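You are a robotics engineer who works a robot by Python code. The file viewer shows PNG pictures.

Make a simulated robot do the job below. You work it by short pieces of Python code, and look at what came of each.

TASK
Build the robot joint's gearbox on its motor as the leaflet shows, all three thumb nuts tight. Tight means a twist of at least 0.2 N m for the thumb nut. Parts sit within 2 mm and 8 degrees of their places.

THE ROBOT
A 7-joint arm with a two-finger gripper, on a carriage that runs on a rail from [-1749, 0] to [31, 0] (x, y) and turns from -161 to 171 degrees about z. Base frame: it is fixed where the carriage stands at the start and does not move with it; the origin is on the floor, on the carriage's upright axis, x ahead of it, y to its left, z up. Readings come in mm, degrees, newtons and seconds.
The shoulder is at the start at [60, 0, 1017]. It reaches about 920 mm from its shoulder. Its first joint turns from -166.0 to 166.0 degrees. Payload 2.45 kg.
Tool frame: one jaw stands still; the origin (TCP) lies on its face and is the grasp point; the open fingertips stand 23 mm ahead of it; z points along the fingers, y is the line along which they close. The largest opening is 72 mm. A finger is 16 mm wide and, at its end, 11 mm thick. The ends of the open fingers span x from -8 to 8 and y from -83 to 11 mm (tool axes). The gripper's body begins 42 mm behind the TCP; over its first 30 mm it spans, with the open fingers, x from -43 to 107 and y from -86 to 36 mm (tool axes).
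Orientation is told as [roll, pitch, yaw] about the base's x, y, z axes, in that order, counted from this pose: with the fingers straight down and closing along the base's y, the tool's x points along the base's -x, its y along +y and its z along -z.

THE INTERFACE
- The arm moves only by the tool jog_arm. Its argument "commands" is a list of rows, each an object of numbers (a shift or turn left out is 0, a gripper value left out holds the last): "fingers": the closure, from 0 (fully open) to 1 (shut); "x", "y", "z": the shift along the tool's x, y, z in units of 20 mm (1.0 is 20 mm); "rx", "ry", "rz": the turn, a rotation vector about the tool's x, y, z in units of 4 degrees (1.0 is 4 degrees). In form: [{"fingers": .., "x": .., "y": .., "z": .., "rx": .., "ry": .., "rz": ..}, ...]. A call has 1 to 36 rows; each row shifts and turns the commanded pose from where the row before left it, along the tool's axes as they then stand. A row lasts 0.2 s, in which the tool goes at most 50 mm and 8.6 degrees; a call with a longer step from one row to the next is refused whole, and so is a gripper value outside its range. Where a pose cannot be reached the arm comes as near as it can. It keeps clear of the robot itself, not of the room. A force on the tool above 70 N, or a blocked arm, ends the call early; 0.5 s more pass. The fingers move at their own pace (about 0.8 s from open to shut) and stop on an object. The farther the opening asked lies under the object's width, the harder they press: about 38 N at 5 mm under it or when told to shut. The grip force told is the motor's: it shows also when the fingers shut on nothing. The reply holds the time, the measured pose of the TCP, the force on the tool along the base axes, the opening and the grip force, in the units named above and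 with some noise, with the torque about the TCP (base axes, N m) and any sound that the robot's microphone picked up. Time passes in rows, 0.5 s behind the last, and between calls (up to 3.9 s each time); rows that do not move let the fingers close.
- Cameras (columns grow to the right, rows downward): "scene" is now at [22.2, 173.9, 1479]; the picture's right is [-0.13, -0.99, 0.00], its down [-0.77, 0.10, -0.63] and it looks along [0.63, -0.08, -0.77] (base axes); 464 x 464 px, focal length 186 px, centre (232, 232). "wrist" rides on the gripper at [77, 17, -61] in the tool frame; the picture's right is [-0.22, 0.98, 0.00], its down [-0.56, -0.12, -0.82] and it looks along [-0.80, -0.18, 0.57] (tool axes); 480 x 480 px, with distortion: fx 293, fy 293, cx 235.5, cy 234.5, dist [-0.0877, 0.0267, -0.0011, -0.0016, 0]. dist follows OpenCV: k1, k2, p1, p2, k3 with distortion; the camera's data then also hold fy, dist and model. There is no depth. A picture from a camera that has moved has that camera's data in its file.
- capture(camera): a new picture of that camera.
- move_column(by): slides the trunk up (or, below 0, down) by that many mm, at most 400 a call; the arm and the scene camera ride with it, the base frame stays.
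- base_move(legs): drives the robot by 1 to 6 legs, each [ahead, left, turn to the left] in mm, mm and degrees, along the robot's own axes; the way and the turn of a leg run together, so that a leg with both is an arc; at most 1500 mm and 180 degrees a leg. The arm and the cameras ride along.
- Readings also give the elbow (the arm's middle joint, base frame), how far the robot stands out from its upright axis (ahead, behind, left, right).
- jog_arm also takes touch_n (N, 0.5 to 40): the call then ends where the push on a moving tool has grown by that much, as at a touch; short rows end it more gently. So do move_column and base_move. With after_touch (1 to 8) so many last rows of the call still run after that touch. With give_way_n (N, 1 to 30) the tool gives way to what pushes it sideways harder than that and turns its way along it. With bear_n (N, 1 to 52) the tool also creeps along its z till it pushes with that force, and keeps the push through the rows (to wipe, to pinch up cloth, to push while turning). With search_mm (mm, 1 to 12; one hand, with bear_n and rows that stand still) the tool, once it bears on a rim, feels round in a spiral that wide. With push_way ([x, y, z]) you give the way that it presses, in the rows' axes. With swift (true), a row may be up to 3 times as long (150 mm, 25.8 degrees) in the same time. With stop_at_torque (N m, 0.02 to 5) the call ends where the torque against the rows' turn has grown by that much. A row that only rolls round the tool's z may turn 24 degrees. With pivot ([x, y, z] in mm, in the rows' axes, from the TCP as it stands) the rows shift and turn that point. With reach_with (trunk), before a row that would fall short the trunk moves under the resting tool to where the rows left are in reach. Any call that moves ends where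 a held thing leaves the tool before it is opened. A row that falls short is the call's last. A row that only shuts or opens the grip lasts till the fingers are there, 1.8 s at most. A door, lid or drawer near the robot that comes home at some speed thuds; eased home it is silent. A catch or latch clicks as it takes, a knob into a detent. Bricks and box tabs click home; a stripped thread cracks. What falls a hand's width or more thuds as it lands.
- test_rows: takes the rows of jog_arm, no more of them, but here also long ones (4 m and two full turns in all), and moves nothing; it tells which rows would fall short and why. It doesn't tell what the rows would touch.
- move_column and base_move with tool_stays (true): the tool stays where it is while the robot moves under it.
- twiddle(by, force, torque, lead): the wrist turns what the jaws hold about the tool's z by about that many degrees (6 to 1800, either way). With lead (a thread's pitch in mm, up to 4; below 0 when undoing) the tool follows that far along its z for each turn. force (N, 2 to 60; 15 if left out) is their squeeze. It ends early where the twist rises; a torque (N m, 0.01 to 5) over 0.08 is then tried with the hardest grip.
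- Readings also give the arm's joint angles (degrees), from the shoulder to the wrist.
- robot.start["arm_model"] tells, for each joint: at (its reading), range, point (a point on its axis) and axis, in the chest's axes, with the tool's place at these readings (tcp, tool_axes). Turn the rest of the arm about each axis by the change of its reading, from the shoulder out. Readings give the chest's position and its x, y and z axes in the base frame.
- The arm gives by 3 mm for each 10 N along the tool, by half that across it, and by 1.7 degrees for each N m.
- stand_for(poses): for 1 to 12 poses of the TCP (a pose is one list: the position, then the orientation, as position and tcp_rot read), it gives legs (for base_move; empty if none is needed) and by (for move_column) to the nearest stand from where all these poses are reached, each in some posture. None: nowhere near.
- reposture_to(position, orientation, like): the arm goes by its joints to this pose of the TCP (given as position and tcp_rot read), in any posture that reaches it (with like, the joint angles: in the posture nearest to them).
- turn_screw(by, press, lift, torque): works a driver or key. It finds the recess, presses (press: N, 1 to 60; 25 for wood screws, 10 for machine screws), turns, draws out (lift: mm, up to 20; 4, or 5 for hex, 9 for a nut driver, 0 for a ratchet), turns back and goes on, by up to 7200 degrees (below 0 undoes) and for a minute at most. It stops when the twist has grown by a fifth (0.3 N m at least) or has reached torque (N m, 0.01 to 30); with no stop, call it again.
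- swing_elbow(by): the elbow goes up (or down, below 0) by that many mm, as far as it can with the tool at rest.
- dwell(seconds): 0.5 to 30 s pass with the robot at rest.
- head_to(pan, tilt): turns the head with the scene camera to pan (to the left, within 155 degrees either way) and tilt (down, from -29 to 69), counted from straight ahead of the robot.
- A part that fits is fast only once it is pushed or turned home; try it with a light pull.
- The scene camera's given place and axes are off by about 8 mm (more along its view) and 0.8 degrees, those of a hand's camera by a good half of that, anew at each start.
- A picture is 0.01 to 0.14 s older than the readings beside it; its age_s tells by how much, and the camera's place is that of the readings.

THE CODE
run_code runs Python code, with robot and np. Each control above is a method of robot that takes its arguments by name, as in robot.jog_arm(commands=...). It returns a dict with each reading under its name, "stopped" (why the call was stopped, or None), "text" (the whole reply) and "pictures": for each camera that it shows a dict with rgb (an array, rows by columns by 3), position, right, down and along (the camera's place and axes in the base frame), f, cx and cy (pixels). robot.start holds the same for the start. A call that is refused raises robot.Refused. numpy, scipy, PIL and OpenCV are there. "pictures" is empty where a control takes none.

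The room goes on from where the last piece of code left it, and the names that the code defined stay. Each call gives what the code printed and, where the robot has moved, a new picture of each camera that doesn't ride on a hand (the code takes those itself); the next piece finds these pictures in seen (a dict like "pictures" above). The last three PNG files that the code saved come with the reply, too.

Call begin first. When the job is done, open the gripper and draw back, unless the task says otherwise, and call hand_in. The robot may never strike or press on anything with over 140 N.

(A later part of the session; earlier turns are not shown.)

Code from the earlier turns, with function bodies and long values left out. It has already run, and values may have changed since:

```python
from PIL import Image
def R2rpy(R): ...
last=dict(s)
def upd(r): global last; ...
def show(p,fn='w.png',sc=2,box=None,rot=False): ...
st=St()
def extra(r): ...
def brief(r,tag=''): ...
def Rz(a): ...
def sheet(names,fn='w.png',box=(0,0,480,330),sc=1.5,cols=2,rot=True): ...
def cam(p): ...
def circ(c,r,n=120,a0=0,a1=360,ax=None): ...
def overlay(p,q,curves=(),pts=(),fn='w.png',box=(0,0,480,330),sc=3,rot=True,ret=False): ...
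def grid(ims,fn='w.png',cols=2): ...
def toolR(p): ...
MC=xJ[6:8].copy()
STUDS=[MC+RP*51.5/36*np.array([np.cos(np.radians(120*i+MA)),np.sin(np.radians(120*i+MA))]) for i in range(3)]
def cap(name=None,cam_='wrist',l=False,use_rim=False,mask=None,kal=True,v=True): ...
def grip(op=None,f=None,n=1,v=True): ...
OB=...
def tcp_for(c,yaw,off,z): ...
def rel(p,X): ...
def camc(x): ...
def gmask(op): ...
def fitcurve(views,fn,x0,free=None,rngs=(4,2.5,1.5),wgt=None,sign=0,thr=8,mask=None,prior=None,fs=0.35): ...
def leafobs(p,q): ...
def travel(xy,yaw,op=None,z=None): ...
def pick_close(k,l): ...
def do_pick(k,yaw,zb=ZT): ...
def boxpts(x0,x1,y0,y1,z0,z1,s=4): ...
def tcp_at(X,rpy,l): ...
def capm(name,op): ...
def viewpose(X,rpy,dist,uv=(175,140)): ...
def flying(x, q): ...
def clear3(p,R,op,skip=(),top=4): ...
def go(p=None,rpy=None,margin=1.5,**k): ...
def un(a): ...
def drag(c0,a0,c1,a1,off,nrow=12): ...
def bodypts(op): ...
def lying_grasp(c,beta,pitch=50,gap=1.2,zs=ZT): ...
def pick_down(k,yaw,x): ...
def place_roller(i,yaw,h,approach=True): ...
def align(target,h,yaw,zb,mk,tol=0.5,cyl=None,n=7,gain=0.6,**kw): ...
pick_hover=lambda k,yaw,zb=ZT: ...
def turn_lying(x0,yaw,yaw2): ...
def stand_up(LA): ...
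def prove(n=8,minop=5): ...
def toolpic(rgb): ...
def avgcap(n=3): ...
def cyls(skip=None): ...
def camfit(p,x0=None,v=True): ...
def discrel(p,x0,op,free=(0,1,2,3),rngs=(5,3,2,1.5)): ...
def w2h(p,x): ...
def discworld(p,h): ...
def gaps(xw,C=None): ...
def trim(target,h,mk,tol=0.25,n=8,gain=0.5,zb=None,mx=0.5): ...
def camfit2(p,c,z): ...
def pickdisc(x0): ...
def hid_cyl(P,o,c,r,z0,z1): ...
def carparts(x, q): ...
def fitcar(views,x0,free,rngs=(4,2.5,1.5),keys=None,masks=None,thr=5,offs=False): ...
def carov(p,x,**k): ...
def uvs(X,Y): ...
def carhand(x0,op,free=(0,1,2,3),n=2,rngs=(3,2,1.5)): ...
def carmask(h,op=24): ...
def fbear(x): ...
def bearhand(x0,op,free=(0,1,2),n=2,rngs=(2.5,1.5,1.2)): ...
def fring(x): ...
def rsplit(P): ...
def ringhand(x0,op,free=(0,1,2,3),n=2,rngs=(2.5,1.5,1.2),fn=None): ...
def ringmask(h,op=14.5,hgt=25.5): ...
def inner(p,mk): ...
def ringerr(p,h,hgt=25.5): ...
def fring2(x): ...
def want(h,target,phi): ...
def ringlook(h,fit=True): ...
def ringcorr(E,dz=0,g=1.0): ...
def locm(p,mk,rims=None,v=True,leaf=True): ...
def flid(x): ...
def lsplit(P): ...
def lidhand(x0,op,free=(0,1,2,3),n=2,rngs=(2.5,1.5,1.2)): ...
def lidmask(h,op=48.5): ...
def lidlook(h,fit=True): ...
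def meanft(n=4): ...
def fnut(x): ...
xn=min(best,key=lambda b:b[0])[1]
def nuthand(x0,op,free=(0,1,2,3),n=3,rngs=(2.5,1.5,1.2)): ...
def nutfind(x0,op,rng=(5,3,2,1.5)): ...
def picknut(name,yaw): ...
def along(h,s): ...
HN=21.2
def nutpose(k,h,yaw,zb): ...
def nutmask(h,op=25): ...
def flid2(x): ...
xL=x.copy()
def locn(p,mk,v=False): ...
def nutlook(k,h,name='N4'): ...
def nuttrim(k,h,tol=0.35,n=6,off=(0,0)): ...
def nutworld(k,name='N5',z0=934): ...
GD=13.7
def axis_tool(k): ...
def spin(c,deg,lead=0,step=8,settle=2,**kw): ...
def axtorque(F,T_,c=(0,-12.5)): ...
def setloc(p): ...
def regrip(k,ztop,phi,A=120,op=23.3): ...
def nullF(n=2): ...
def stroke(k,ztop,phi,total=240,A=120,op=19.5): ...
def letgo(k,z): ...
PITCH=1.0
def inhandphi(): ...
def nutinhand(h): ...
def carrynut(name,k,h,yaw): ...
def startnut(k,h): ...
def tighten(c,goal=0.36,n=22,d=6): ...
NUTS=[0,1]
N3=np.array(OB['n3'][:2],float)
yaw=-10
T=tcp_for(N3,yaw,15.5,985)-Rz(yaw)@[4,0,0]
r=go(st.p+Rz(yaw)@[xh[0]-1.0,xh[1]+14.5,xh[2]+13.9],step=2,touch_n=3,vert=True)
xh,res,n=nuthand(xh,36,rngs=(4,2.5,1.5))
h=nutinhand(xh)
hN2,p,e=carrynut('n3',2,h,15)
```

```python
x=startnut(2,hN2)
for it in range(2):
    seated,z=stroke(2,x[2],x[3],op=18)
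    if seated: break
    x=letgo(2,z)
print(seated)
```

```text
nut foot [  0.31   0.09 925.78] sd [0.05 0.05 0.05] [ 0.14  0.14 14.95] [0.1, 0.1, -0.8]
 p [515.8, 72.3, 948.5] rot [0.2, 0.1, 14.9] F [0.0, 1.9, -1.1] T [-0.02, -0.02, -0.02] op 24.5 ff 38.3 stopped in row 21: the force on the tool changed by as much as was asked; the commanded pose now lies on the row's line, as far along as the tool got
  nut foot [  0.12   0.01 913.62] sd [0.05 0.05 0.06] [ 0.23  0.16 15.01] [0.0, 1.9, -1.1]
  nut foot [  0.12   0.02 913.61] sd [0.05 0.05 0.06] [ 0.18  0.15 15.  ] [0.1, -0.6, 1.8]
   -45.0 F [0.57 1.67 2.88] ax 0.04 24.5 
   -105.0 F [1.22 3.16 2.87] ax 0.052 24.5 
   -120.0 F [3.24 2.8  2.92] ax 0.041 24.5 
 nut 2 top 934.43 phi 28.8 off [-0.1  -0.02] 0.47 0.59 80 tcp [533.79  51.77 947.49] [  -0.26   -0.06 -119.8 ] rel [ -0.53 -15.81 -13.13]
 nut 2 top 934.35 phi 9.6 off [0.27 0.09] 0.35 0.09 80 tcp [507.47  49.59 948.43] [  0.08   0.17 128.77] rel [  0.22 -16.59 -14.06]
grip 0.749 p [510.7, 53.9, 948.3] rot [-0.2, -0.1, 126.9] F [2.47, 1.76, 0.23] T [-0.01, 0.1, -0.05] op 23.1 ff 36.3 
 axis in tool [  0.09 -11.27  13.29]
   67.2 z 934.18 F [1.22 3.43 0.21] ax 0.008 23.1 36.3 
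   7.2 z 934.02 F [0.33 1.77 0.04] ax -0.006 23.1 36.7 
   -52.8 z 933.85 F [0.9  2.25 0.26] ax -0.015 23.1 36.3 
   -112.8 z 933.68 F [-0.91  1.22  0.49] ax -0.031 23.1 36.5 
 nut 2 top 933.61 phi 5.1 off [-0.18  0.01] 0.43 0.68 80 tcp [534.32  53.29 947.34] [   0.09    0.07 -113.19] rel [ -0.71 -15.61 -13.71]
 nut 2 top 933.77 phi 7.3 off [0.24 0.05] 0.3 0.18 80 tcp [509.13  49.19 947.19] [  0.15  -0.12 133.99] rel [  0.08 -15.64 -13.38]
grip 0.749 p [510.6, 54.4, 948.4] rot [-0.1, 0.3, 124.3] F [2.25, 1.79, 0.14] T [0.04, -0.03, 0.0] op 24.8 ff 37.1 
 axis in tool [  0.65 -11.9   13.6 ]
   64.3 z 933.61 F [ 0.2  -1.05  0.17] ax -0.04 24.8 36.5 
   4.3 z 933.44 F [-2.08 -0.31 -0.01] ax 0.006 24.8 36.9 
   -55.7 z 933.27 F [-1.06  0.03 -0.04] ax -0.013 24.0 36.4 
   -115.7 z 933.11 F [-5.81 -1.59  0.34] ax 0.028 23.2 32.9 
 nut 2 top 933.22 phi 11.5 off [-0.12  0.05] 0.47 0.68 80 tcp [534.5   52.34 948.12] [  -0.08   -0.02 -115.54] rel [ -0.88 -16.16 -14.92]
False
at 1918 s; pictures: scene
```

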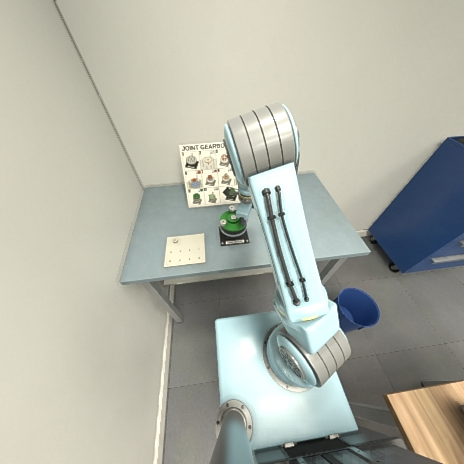

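```python
for it in range(5):
    seated,z=stroke(2,x[2],x[3],op=18)
    if seated: break
    x=letgo(2,z)
print(seated)
```

```text
nut 2 top 933.33 phi 26.6 off [0.22 0.04] 0.29 0.13 79 tcp [506.07  51.15 946.87] [ -0.12   0.36 121.03] rel [  0.43 -16.77 -13.58]
grip 0.749 p [509.1, 55.7, 946.9] rot [-0.3, -0.2, 115.2] F [2.42, 1.62, 0.19] T [0.06, -0.05, -0.03] op 23.1 ff 34.9 
 axis in tool [  0.08 -11.28  13.26]
   55.1 z 933.16 F [1.53 1.08 0.13] ax -0.02 23.1 34.2 
   -4.9 z 933.0 F [0.62 1.39 0.17] ax -0.026 23.1 34.5 
   -64.9 z 932.83 F [0.9  1.12 0.14] ax -0.013 23.1 34.6 
   -124.9 z 932.66 F [0.59 0.53 0.07] ax -0.001 23.1 34.5 
 nut 2 top 932.61 phi 19.5 off [-0.06 -0.03] 0.38 0.64 75 tcp [532.02  51.45 946.83] [  -0.29    0.37 -124.97] rel [ -0.27 -14.51 -14.29]
 nut 2 top 932.59 phi 2.6 off [0.2  0.05] 0.26 0.13 80 tcp [506.73  50.73 946.01] [  0.13  -0.03 119.74] rel [  1.41 -16.45 -13.39]
grip 0.749 p [509.4, 55.3, 947.2] rot [0.2, -0.3, 123.0] F [0.51, 0.83, 0.09] T [0.01, 0.0, -0.02] op 24.7 ff 37.3 
 axis in tool [  0.5  -11.96  13.88]
   63.1 z 932.42 F [ 0.06  1.88 -0.19] ax -0.021 24.7 37.1 
   3.1 z 932.25 F [-0.93  1.67  0.24] ax 0.011 24.7 37.5 
   -56.9 z 932.09 F [ 1.06  3.58 -0.11] ax 0.001 24.7 37.1 
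   -116.9 z 931.92 F [1.8  3.15 0.12] ax -0.005 24.7 37.3 
 nut 2 top 931.87 phi 17.5 off [-0.18  0.1 ] 0.48 0.64 79 tcp [534.41  51.35 946.33] [   0.04    0.19 -116.77] rel [ -1.4  -16.57 -14.46]
 nut 2 top 931.84 phi 29.8 off [0.25 0.05] 0.28 0.14 75 tcp [506.31  49.07 945.5 ] [ -0.18   0.11 128.03] rel [  0.11 -17.76 -13.72]
grip 0.749 p [508.8, 55.9, 946.6] rot [0.2, -0.3, 116.8] F [1.7, 0.65, -0.17] T [-0.01, 0.02, 0.01] op 24.3 ff 37.1 
 axis in tool [  0.83 -11.78  13.97]
   56.8 z 931.67 F [-1.12 -0.17 -0.09] ax 0.02 24.3 36.9 
   -3.2 z 931.5 F [ 0.73  0.83 -0.16] ax -0.028 24.3 37.4 
   -33.2 z 931.42 F [ 1.32 -1.57  0.45] ax -0.014 24.3 36.6 
   -63.2 z 931.34 F [ 0.56 -3.7   0.98] ax -0.004 24.3 36.5 
   -93.2 z 931.25 F [-2.31 -0.94  0.54] ax 0.015 23.4 32.7 
   -123.2 z 931.17 F [-3.73 -1.4   0.1 ] ax -0.021 23.4 32.8 
 nut 2 top 931.21 phi 9.7 off [-0.05  0.05] 0.47 0.55 80 tcp [534.89  52.62 945.94] [  -0.36   -0.23 -122.9 ] rel [  1.6  -16.24 -14.84]
 nut 2 top 931.13 phi 17.4 off [0.3  0.04] 0.35 0.15 75 tcp [505.65  50.42 944.34] [  0.19  -0.13 120.9 ] rel [  0.77 -17.57 -13.15]
grip 0.749 p [511.5, 51.1, 946.3] rot [0.0, 0.1, 134.9] F [0.13, -0.03, -0.03] T [-0.04, -0.04, 0.02] op 24.6 ff 37.3 
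 axis in tool [  0.36 -11.92  14.21]
   105.1 z 931.05 F [2.14 3.57 0.16] ax 0.013 24.6 37.1 
   75.1 z 930.97 F [ 1.78  3.5  -0.18] ax 0.042 24.6 36.8 
   45.1 z 930.88 F [ 4.21  3.78 -0.21] ax 0.04 24.6 36.7 
   15.1 z 930.8 F [ 4.52  4.92 -0.35] ax 0.102 24.1 36.2 
   -14.9 z 930.72 F [ 4.38  2.5  -0.42] ax 0.117 24.7 36.6 
   -30.9 z 930.63 F [-0.2  1.3  0. ] ax -0.019 24.1 35.8 stopped in row 8: the torque grew by the amount asked; the commanded pose is now the measured one
True
at 2022 s; pictures: scene
```

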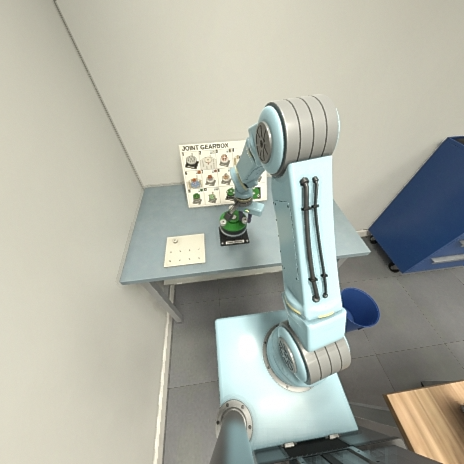

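```python
c=stroke.c.copy(); c[1]=-last['opening']/2
ok,log=tighten(c,goal=0.385)
print(ok,inhandphi())
```

```text
0 -36.5 moving 0.34 rest 0.148 [ 0.74 -0.61 -0.11] 24.1  
  1 -42.5 moving 0.295 rest 0.134 [ 0.53 -0.13  0.36] 24.1  
  2 -48.3 moving 0.353 rest 0.196 [ 2.02  2.32 -0.02] 24.1  
  3 -54.6 moving 0.406 rest 0.156 [0.46 0.92 0.2 ] 24.1  
  4 -60.2 moving 0.388 rest 0.201 [1.96 2.   0.2 ] 24.1  
  5 -66.5 moving 0.405 rest 0.187 [ 1.08 -0.72  0.05] 24.1  
True (np.float64(2.7), array([ -0.26, -11.82]), 0.16)
at 2032 s; pictures: scene
```

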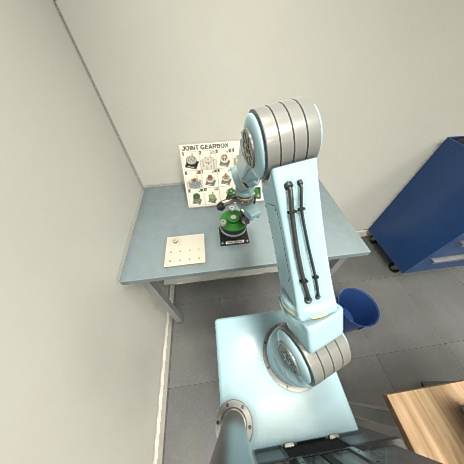

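```python
ok,log=tighten(c,goal=0.5,n=2); print(inhandphi())
x=letgo(2,930.5)
OB['nut2']=(STUDS[2][0],STUDS[2][1],13.2,931.2)
def visit(k,yaw=100):
    global NUTS
    go([None,None,965],step=8,v=False,margin=0.3); st.skip=()
    NUTS=[i for i in range(3) if i!=k]
    T=nutpose(k,[0,-17,-GD],yaw,930.6-HN); y0=R2rpy(st.R)[2]
    go([(T[0]+st.p[0])/2,(T[1]+st.p[1])/2,965],[0,0,(y0+yaw)/2],v=False,settle=0)
    go([T[0],T[1],965],[0,0,yaw],v=False)
    go([None,None,956],step=5,v=False)
    p,x=nutworld(k,z0=930.7); setloc(p); st.R=toolR(p)
    c,x=regrip(k,x[2],x[3],A=yaw,op=0)
    nullF(); p=cap('N7'); locn(p,nutmask([0,-12.5,-GD])); setloc(p); c=rel(p,[*STUDS[k][:2],x[2]]); c[1]=-last['opening']/2-0.05
    return c,x
c,x=visit(0)
print(inhandphi())
ok,log=tighten(c,goal=0.41,n=9); print(ok,inhandphi())
```

```text
0 -72.5 moving 0.356 rest 0.197 [3.89 2.5  0.04] 24.5  
  1 -78.5 moving 0.2 rest 0.168 [ 1.1   1.73 -0.11] 25.1  
(np.float64(13.2), array([  0.42, -12.16]), 0.13)
 nut 2 top 930.99 phi 24.7 off [-0.03 -0.  ] 0.21 0.2 76 tcp [534.87  63.64 946.21] [  0.42   0.1  -78.54] rel [  0.59 -15.11 -15.11]
 nut 0 top 930.49 phi 6.6 off [ 0.03 -0.02] 0.1 0.12 78 tcp [579.92 101.52 955.7 ] [ 0.13  0.17 99.88] rel [  0.22 -17.62 -25.17]
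 nut 0 top 930.52 phi 6.0 off [-0.01 -0.02] 0.09 0.1 78 tcp [580.84 102.43 944.13] [-0.05 -0.17 96.93] rel [  0.21 -16.5  -13.62]
grip 1.000 p [584.6, 103.6, 945.0] rot [-0.2, -0.1, 96.1] F [3.04, 0.39, -0.02] T [-0.01, -0.07, -0.01] op 23.6 ff 37.5 
 axis in tool [ -0.19 -11.94  13.84]
(np.float64(0.3), array([  0.22, -11.94]), 0.13)
  0 89.9 moving 0.073 rest 0.101 [ 3.37  0.81 -0.05] 23.1  
  1 84.4 moving 0.408 rest 0.244 [ 3.96  1.01 -0.33] 23.1  
  2 78.5 moving 0.403 rest 0.252 [3.78 0.82 0.18] 23.1  
  3 72.5 moving 0.365 rest 0.25 [ 3.9  -0.31  0.48] 23.1  
  4 66.6 moving 0.485 rest 0.28 [3.48 0.39 0.43] 23.1  
True (np.float64(9.2), array([ -0.12, -11.68]), 0.14)
at 2060 s; pictures: scene
```

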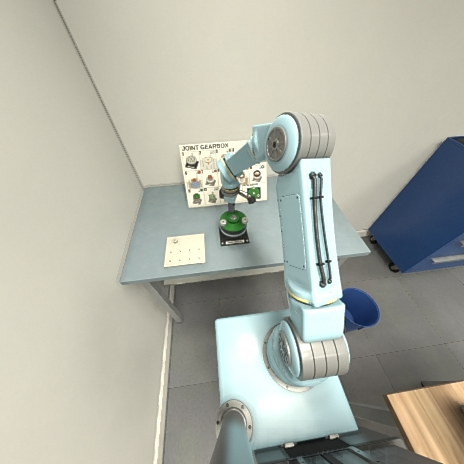

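```python
x=letgo(0,930.5)
c,x=visit(1)
print(inhandphi())
def probe(c,n=7,goal=0.40):
    log=[]
    for i in range(n):
        r=spin(c,4,lead=PITCH,step=2,settle=0,stop_at_torque=0.55); t1=axtorque(np.array(r['wrist_force']),r['torque'],c); log.append(t1)
        F,T_=meanft(1); print(' ',i,last['tcp_rot'][2],'moving',round(t1,3),'rest',round(axtorque(F,T_,c),3),F,last['opening'],inhandphi()[0],r['stopped'] or '', extra(r))
        if r['stopped'] or (len(log)>1 and np.mean(log[-2:])>goal): break
probe(c)
```

```text
nut 0 top 930.65 phi 16.5 off [ 0.06 -0.07] 0.17 0.13 77 tcp [582.72 110.73 943.88] [-0.04 -0.1  65.86] rel [  0.37 -15.68 -13.24]
 nut 1 top 930.51 phi 4.3 off [-0.03 -0.01] 0.13 0.12 78 tcp [503.04 145.05 955.63] [-0.26  0.08 99.79] rel [  1.02 -17.4  -25.2 ]
 nut 1 top 930.57 phi 3.8 off [ 0.09 -0.03] 0.2 0.13 75 tcp [503.6  147.21 943.36] [ 0.08  0.   94.11] rel [  0.6  -16.64 -12.76]
grip 1.000 p [507.5, 150.4, 944.4] rot [0.3, 0.0, 94.2] F [1.07, 0.37, 0.08] T [0.01, 0.02, -0.01] op 24.7 ff 37.9 
 axis in tool [  0.57 -12.51  13.97]
(np.float64(29.2), array([ -0.81, -12.35]), 0.18)
  0 90.3 moving 0.155 rest 0.114 [ 0.3   0.47 -0.55] 24.7 1.7  
  1 86.2 moving 0.128 rest 0.11 [-0.42  0.04 -0.14] 24.3 13.6  
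  2 82.0 moving 0.024 rest 0.013 [-0.18 -0.25  0.2 ] 23.9 11.3  
  3 78.3 moving -0.027 rest -0.064 [0.07 0.3  0.43] 23.5 16.3  
  4 74.1 moving 0.0 rest -0.036 [-0.12  0.56 -0.12] 23.0 20.1  
  5 70.4 moving 0.312 rest 0.155 [ 0.32 -1.43 -0.41] 23.0 23.2  
  6 66.5 moving 0.426 rest 0.276 [ 1.34  0.61 -0.59] 23.0 24.3
at 2080 s; pictures: scene
```

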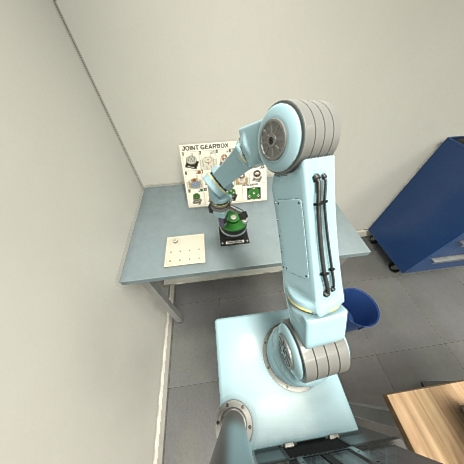

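```python
c[1]=-11.55
probe(c,n=1)
x=letgo(1,930.5)
c,x=visit(2)
print(inhandphi())
probe(c,n=12)
```

```text
0 62.4 moving 0.384 rest 0.207 [ 3.41 -0.78 -0.03] 23.0 24.1  
 nut 1 top 930.5 phi 26.7 off [ 0.1  -0.11] 0.17 0.14 79 tcp [506.14 156.17 944.76] [ 0.06 -0.06 61.88] rel [  0.27 -15.74 -14.25]
 nut 2 top 930.95 phi 24.2 off [ 0.37 -0.11] 0.5 0.1 79 tcp [503.76  58.29 955.53] [-0.01 -0.03 99.95] rel [ -1.08 -16.58 -24.57]
 nut 2 top 930.88 phi 0.5 off [ 0.28 -0.11] 0.39 0.19 74 tcp [503.34  61.02 944.41] [-0.06 -0.02 85.23] rel [  0.5  -16.94 -13.55]
grip 1.000 p [507.6, 59.5, 944.9] rot [-0.1, 0.0, 93.6] F [2.17, 0.35, 0.01] T [-0.02, -0.04, 0.01] op 24.4 ff 37.4 
 axis in tool [  0.69 -12.    14.06]
(np.float64(22.1), array([ -1.11, -12.05]), 0.14)
  0 89.5 moving 0.094 rest 0.043 [0.36 0.54 0.5 ] 24.4 25.0  
  1 85.8 moving -0.048 rest -0.027 [3.35 0.11 0.2 ] 23.7 29.7  
  2 81.5 moving -0.142 rest -0.079 [ 2.89 -0.66  0.01] 23.3 4.0  
  3 77.8 moving 0.177 rest 0.09 [ 3.32 -0.11  0.14] 23.3 6.2  
  4 74.3 moving 0.343 rest 0.227 [ 3.34 -0.11  0.1 ] 23.3 8.0  
  5 70.1 moving 0.296 rest 0.211 [3.46 0.18 0.26] 23.3 8.0  
  6 66.0 moving 0.359 rest 0.189 [ 3.45 -0.83  0.29] 23.3 9.7  
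  7 62.0 moving 0.37 rest 0.194 [3.64 0.21 0.34] 23.3 8.8  
  8 58.0 moving 0.381 rest 0.197 [ 3.61 -0.29  0.32] 23.3 8.8  
  9 54.1 moving 0.317 rest 0.218 [ 3.23 -0.33 -0.12] 23.3 9.0  
  10 50.2 moving 0.453 rest 0.222 [ 3.31 -0.04  0.43] 23.3 9.7  
  11 46.3 moving 0.408 rest 0.231 [ 3.31 -0.18 -0.09] 23.3 9.3
at 2109 s; pictures: scene
```

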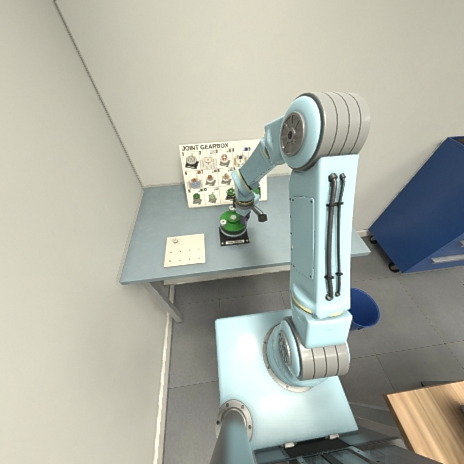

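```python
x=letgo(2,930.6)
go([None,None,985],step=8,v=False,margin=0.3); st.skip=(); NUTS=[0,1,2]
ims=[]
# low side views
for i,(yaw,dist) in enumerate(((60,0),(130,0))):
    T=np.r_[MC,0]-Rz(yaw)@[115,-45,0]; T[2]=925
    print(T,clear3(T,[0,0,yaw],71))
    go([T[0],T[1],985],[0,0,yaw],fingers=0.0,v=False); go(T,step=15,v=False)
    p=cap('Z%d'%i); ims.append(p); go([None,None,985],step=20,v=False)
T=viewpose([*MC,915],[0,14,0],200,uv=(140,125)); print(T,clear3(T,[0,14,0],71))
go([500,60,1000],[0,0,60],v=False); go(T,[0,14,0],v=False)
p=cap('Z2'); locn(p,gmask(71.5),v=True)
x,res,n=fitcurve([p],flid2,xL,free=[0,1,2,4,5],rngs=(2,1.5),thr=4); print('lid',x[:2]-MC,x[2],np.degrees(x[4:6]),res,n)
show(p,'b.png',sc=3,box=(0,0,330,330),rot=True)
sheet(ims,'a.png',box=(40,150,300,340),sc=3.6)
```

```text
nut 2 top 930.81 phi 27.7 off [ 0.09 -0.17] 0.28 0.14 77 tcp [508.47  70.57 944.78] [ 0.05 -0.   45.7 ] rel [  0.76 -15.77 -13.96]
[449.4  27.5 925. ] [(101.3, 'table', 'fix'), (101.3, 'table', 'mov'), (163.5, 'table', 'cam'), (165.5, 'table', 'body')]
[585.32 -12.43 925.  ] [(101.3, 'table', 'fix'), (101.3, 'table', 'mov'), (139.3, 'leaflet', 'mov'), (148.2, 'leaflet', 'body')]
[ 560.35  168.79 1008.98] [(184.0, 'table', 'fix'), (184.0, 'table', 'mov'), (237.8, 'table', 'body'), (242.6, 'leaflet', 'body')]
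loc2 leaf 70 edges 118 tcp [ 559.73  169.   1008.85] sd [0.05 0.07 0.06] res 0.87 rpy [-0.16 14.12  0.18]
lid [-0.39  0.15] 909.5438977508555 [0.09 0.05] 0.06 113
at 2126 s; pictures: scene, b.png, a.png
```

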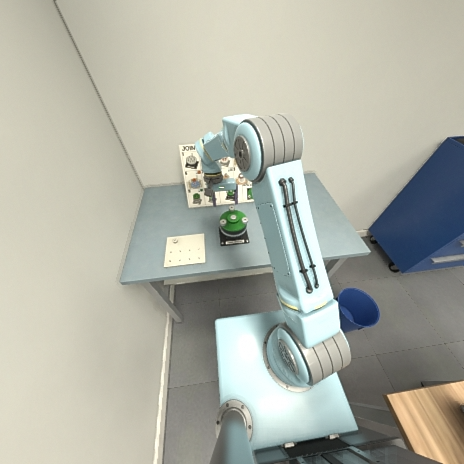

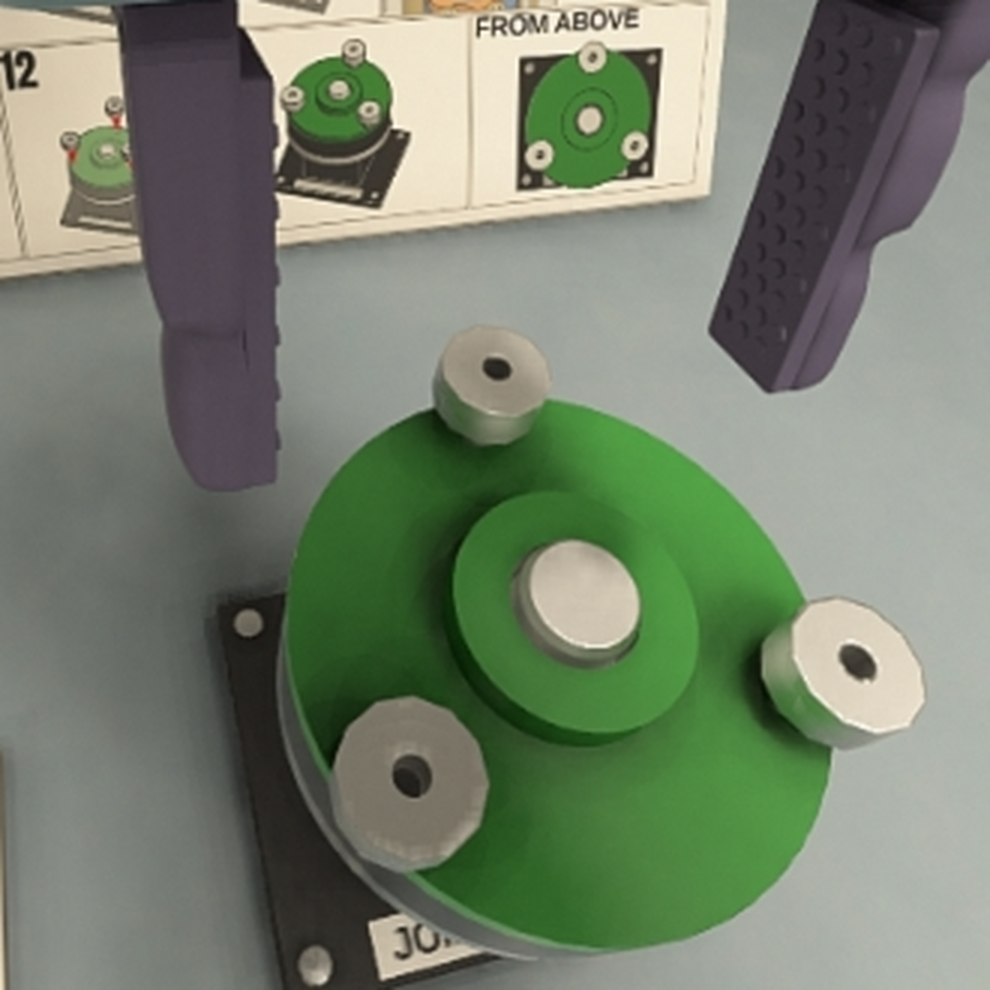

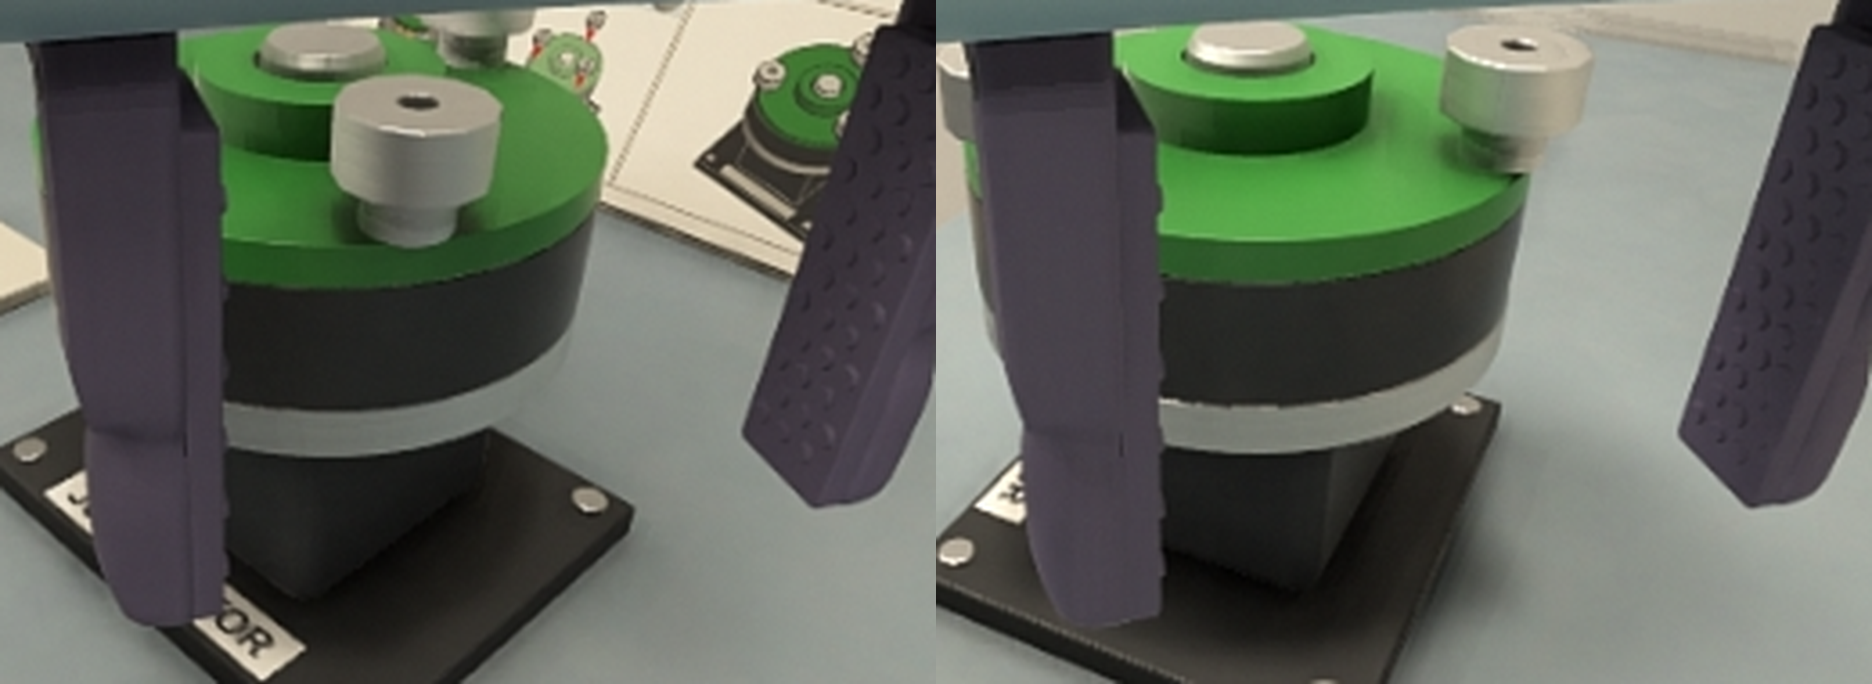

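```python
go([520,100,1080],[0,0,0],v=False)
go([400,-120,1120],[0,0,0],fingers=0.0)
r=upd(robot.dwell(seconds=3)); brief(r)
s1=robot.capture(camera='scene')['pictures']['scene']; s0=robot.start['pictures']['scene']
ims=[Image.fromarray(s['rgb']).crop((110,120,380,300)).resize((945,630),Image.LANCZOS) for s in (s0,s1)]
grid(ims,'a.png')
```

```text
p [401.9, -118.1, 1120.6] rot [0.1, 0.2, 0.0] F [-0.41, 0.04, -0.06] T [0.02, 0.02, -0.02] op 72.0 ff 0.1 
 p [402.0, -117.9, 1120.5] rot [0.1, 0.2, 0.0] F [-0.14, 0.04, 0.09] T [0.0, -0.01, 0.02] op 72.0 ff 0.1
at 2133 s; pictures: scene, a.png
```

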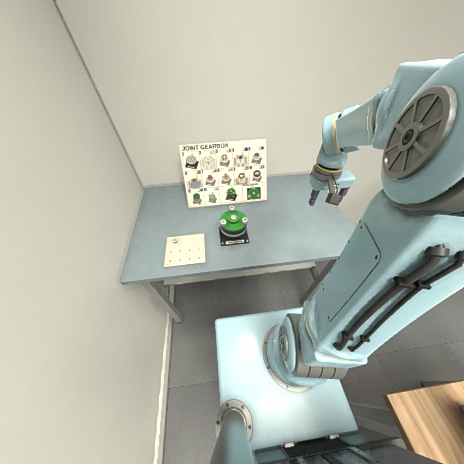

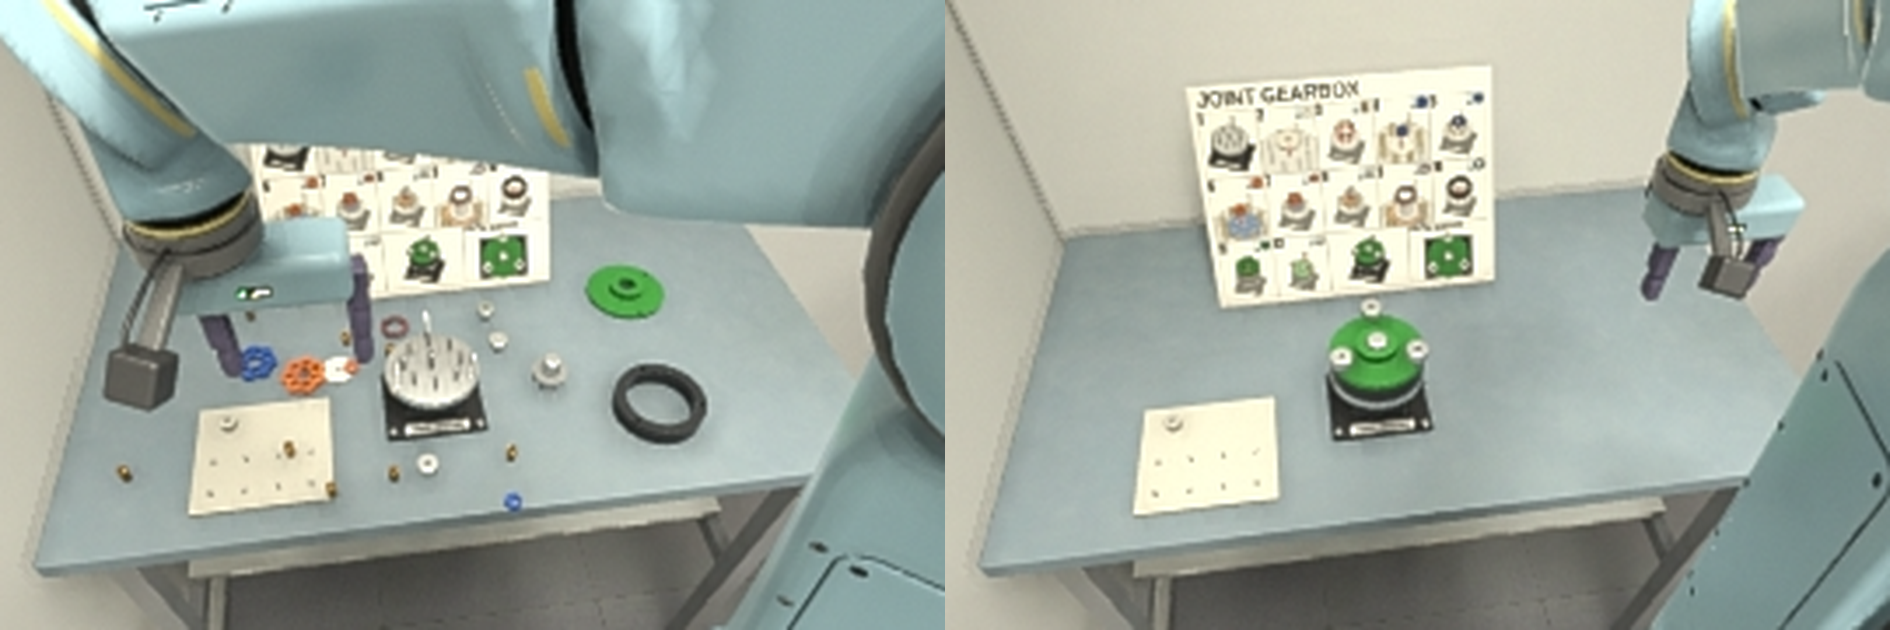

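Request:
hand_in()

```text
Handed in.
```

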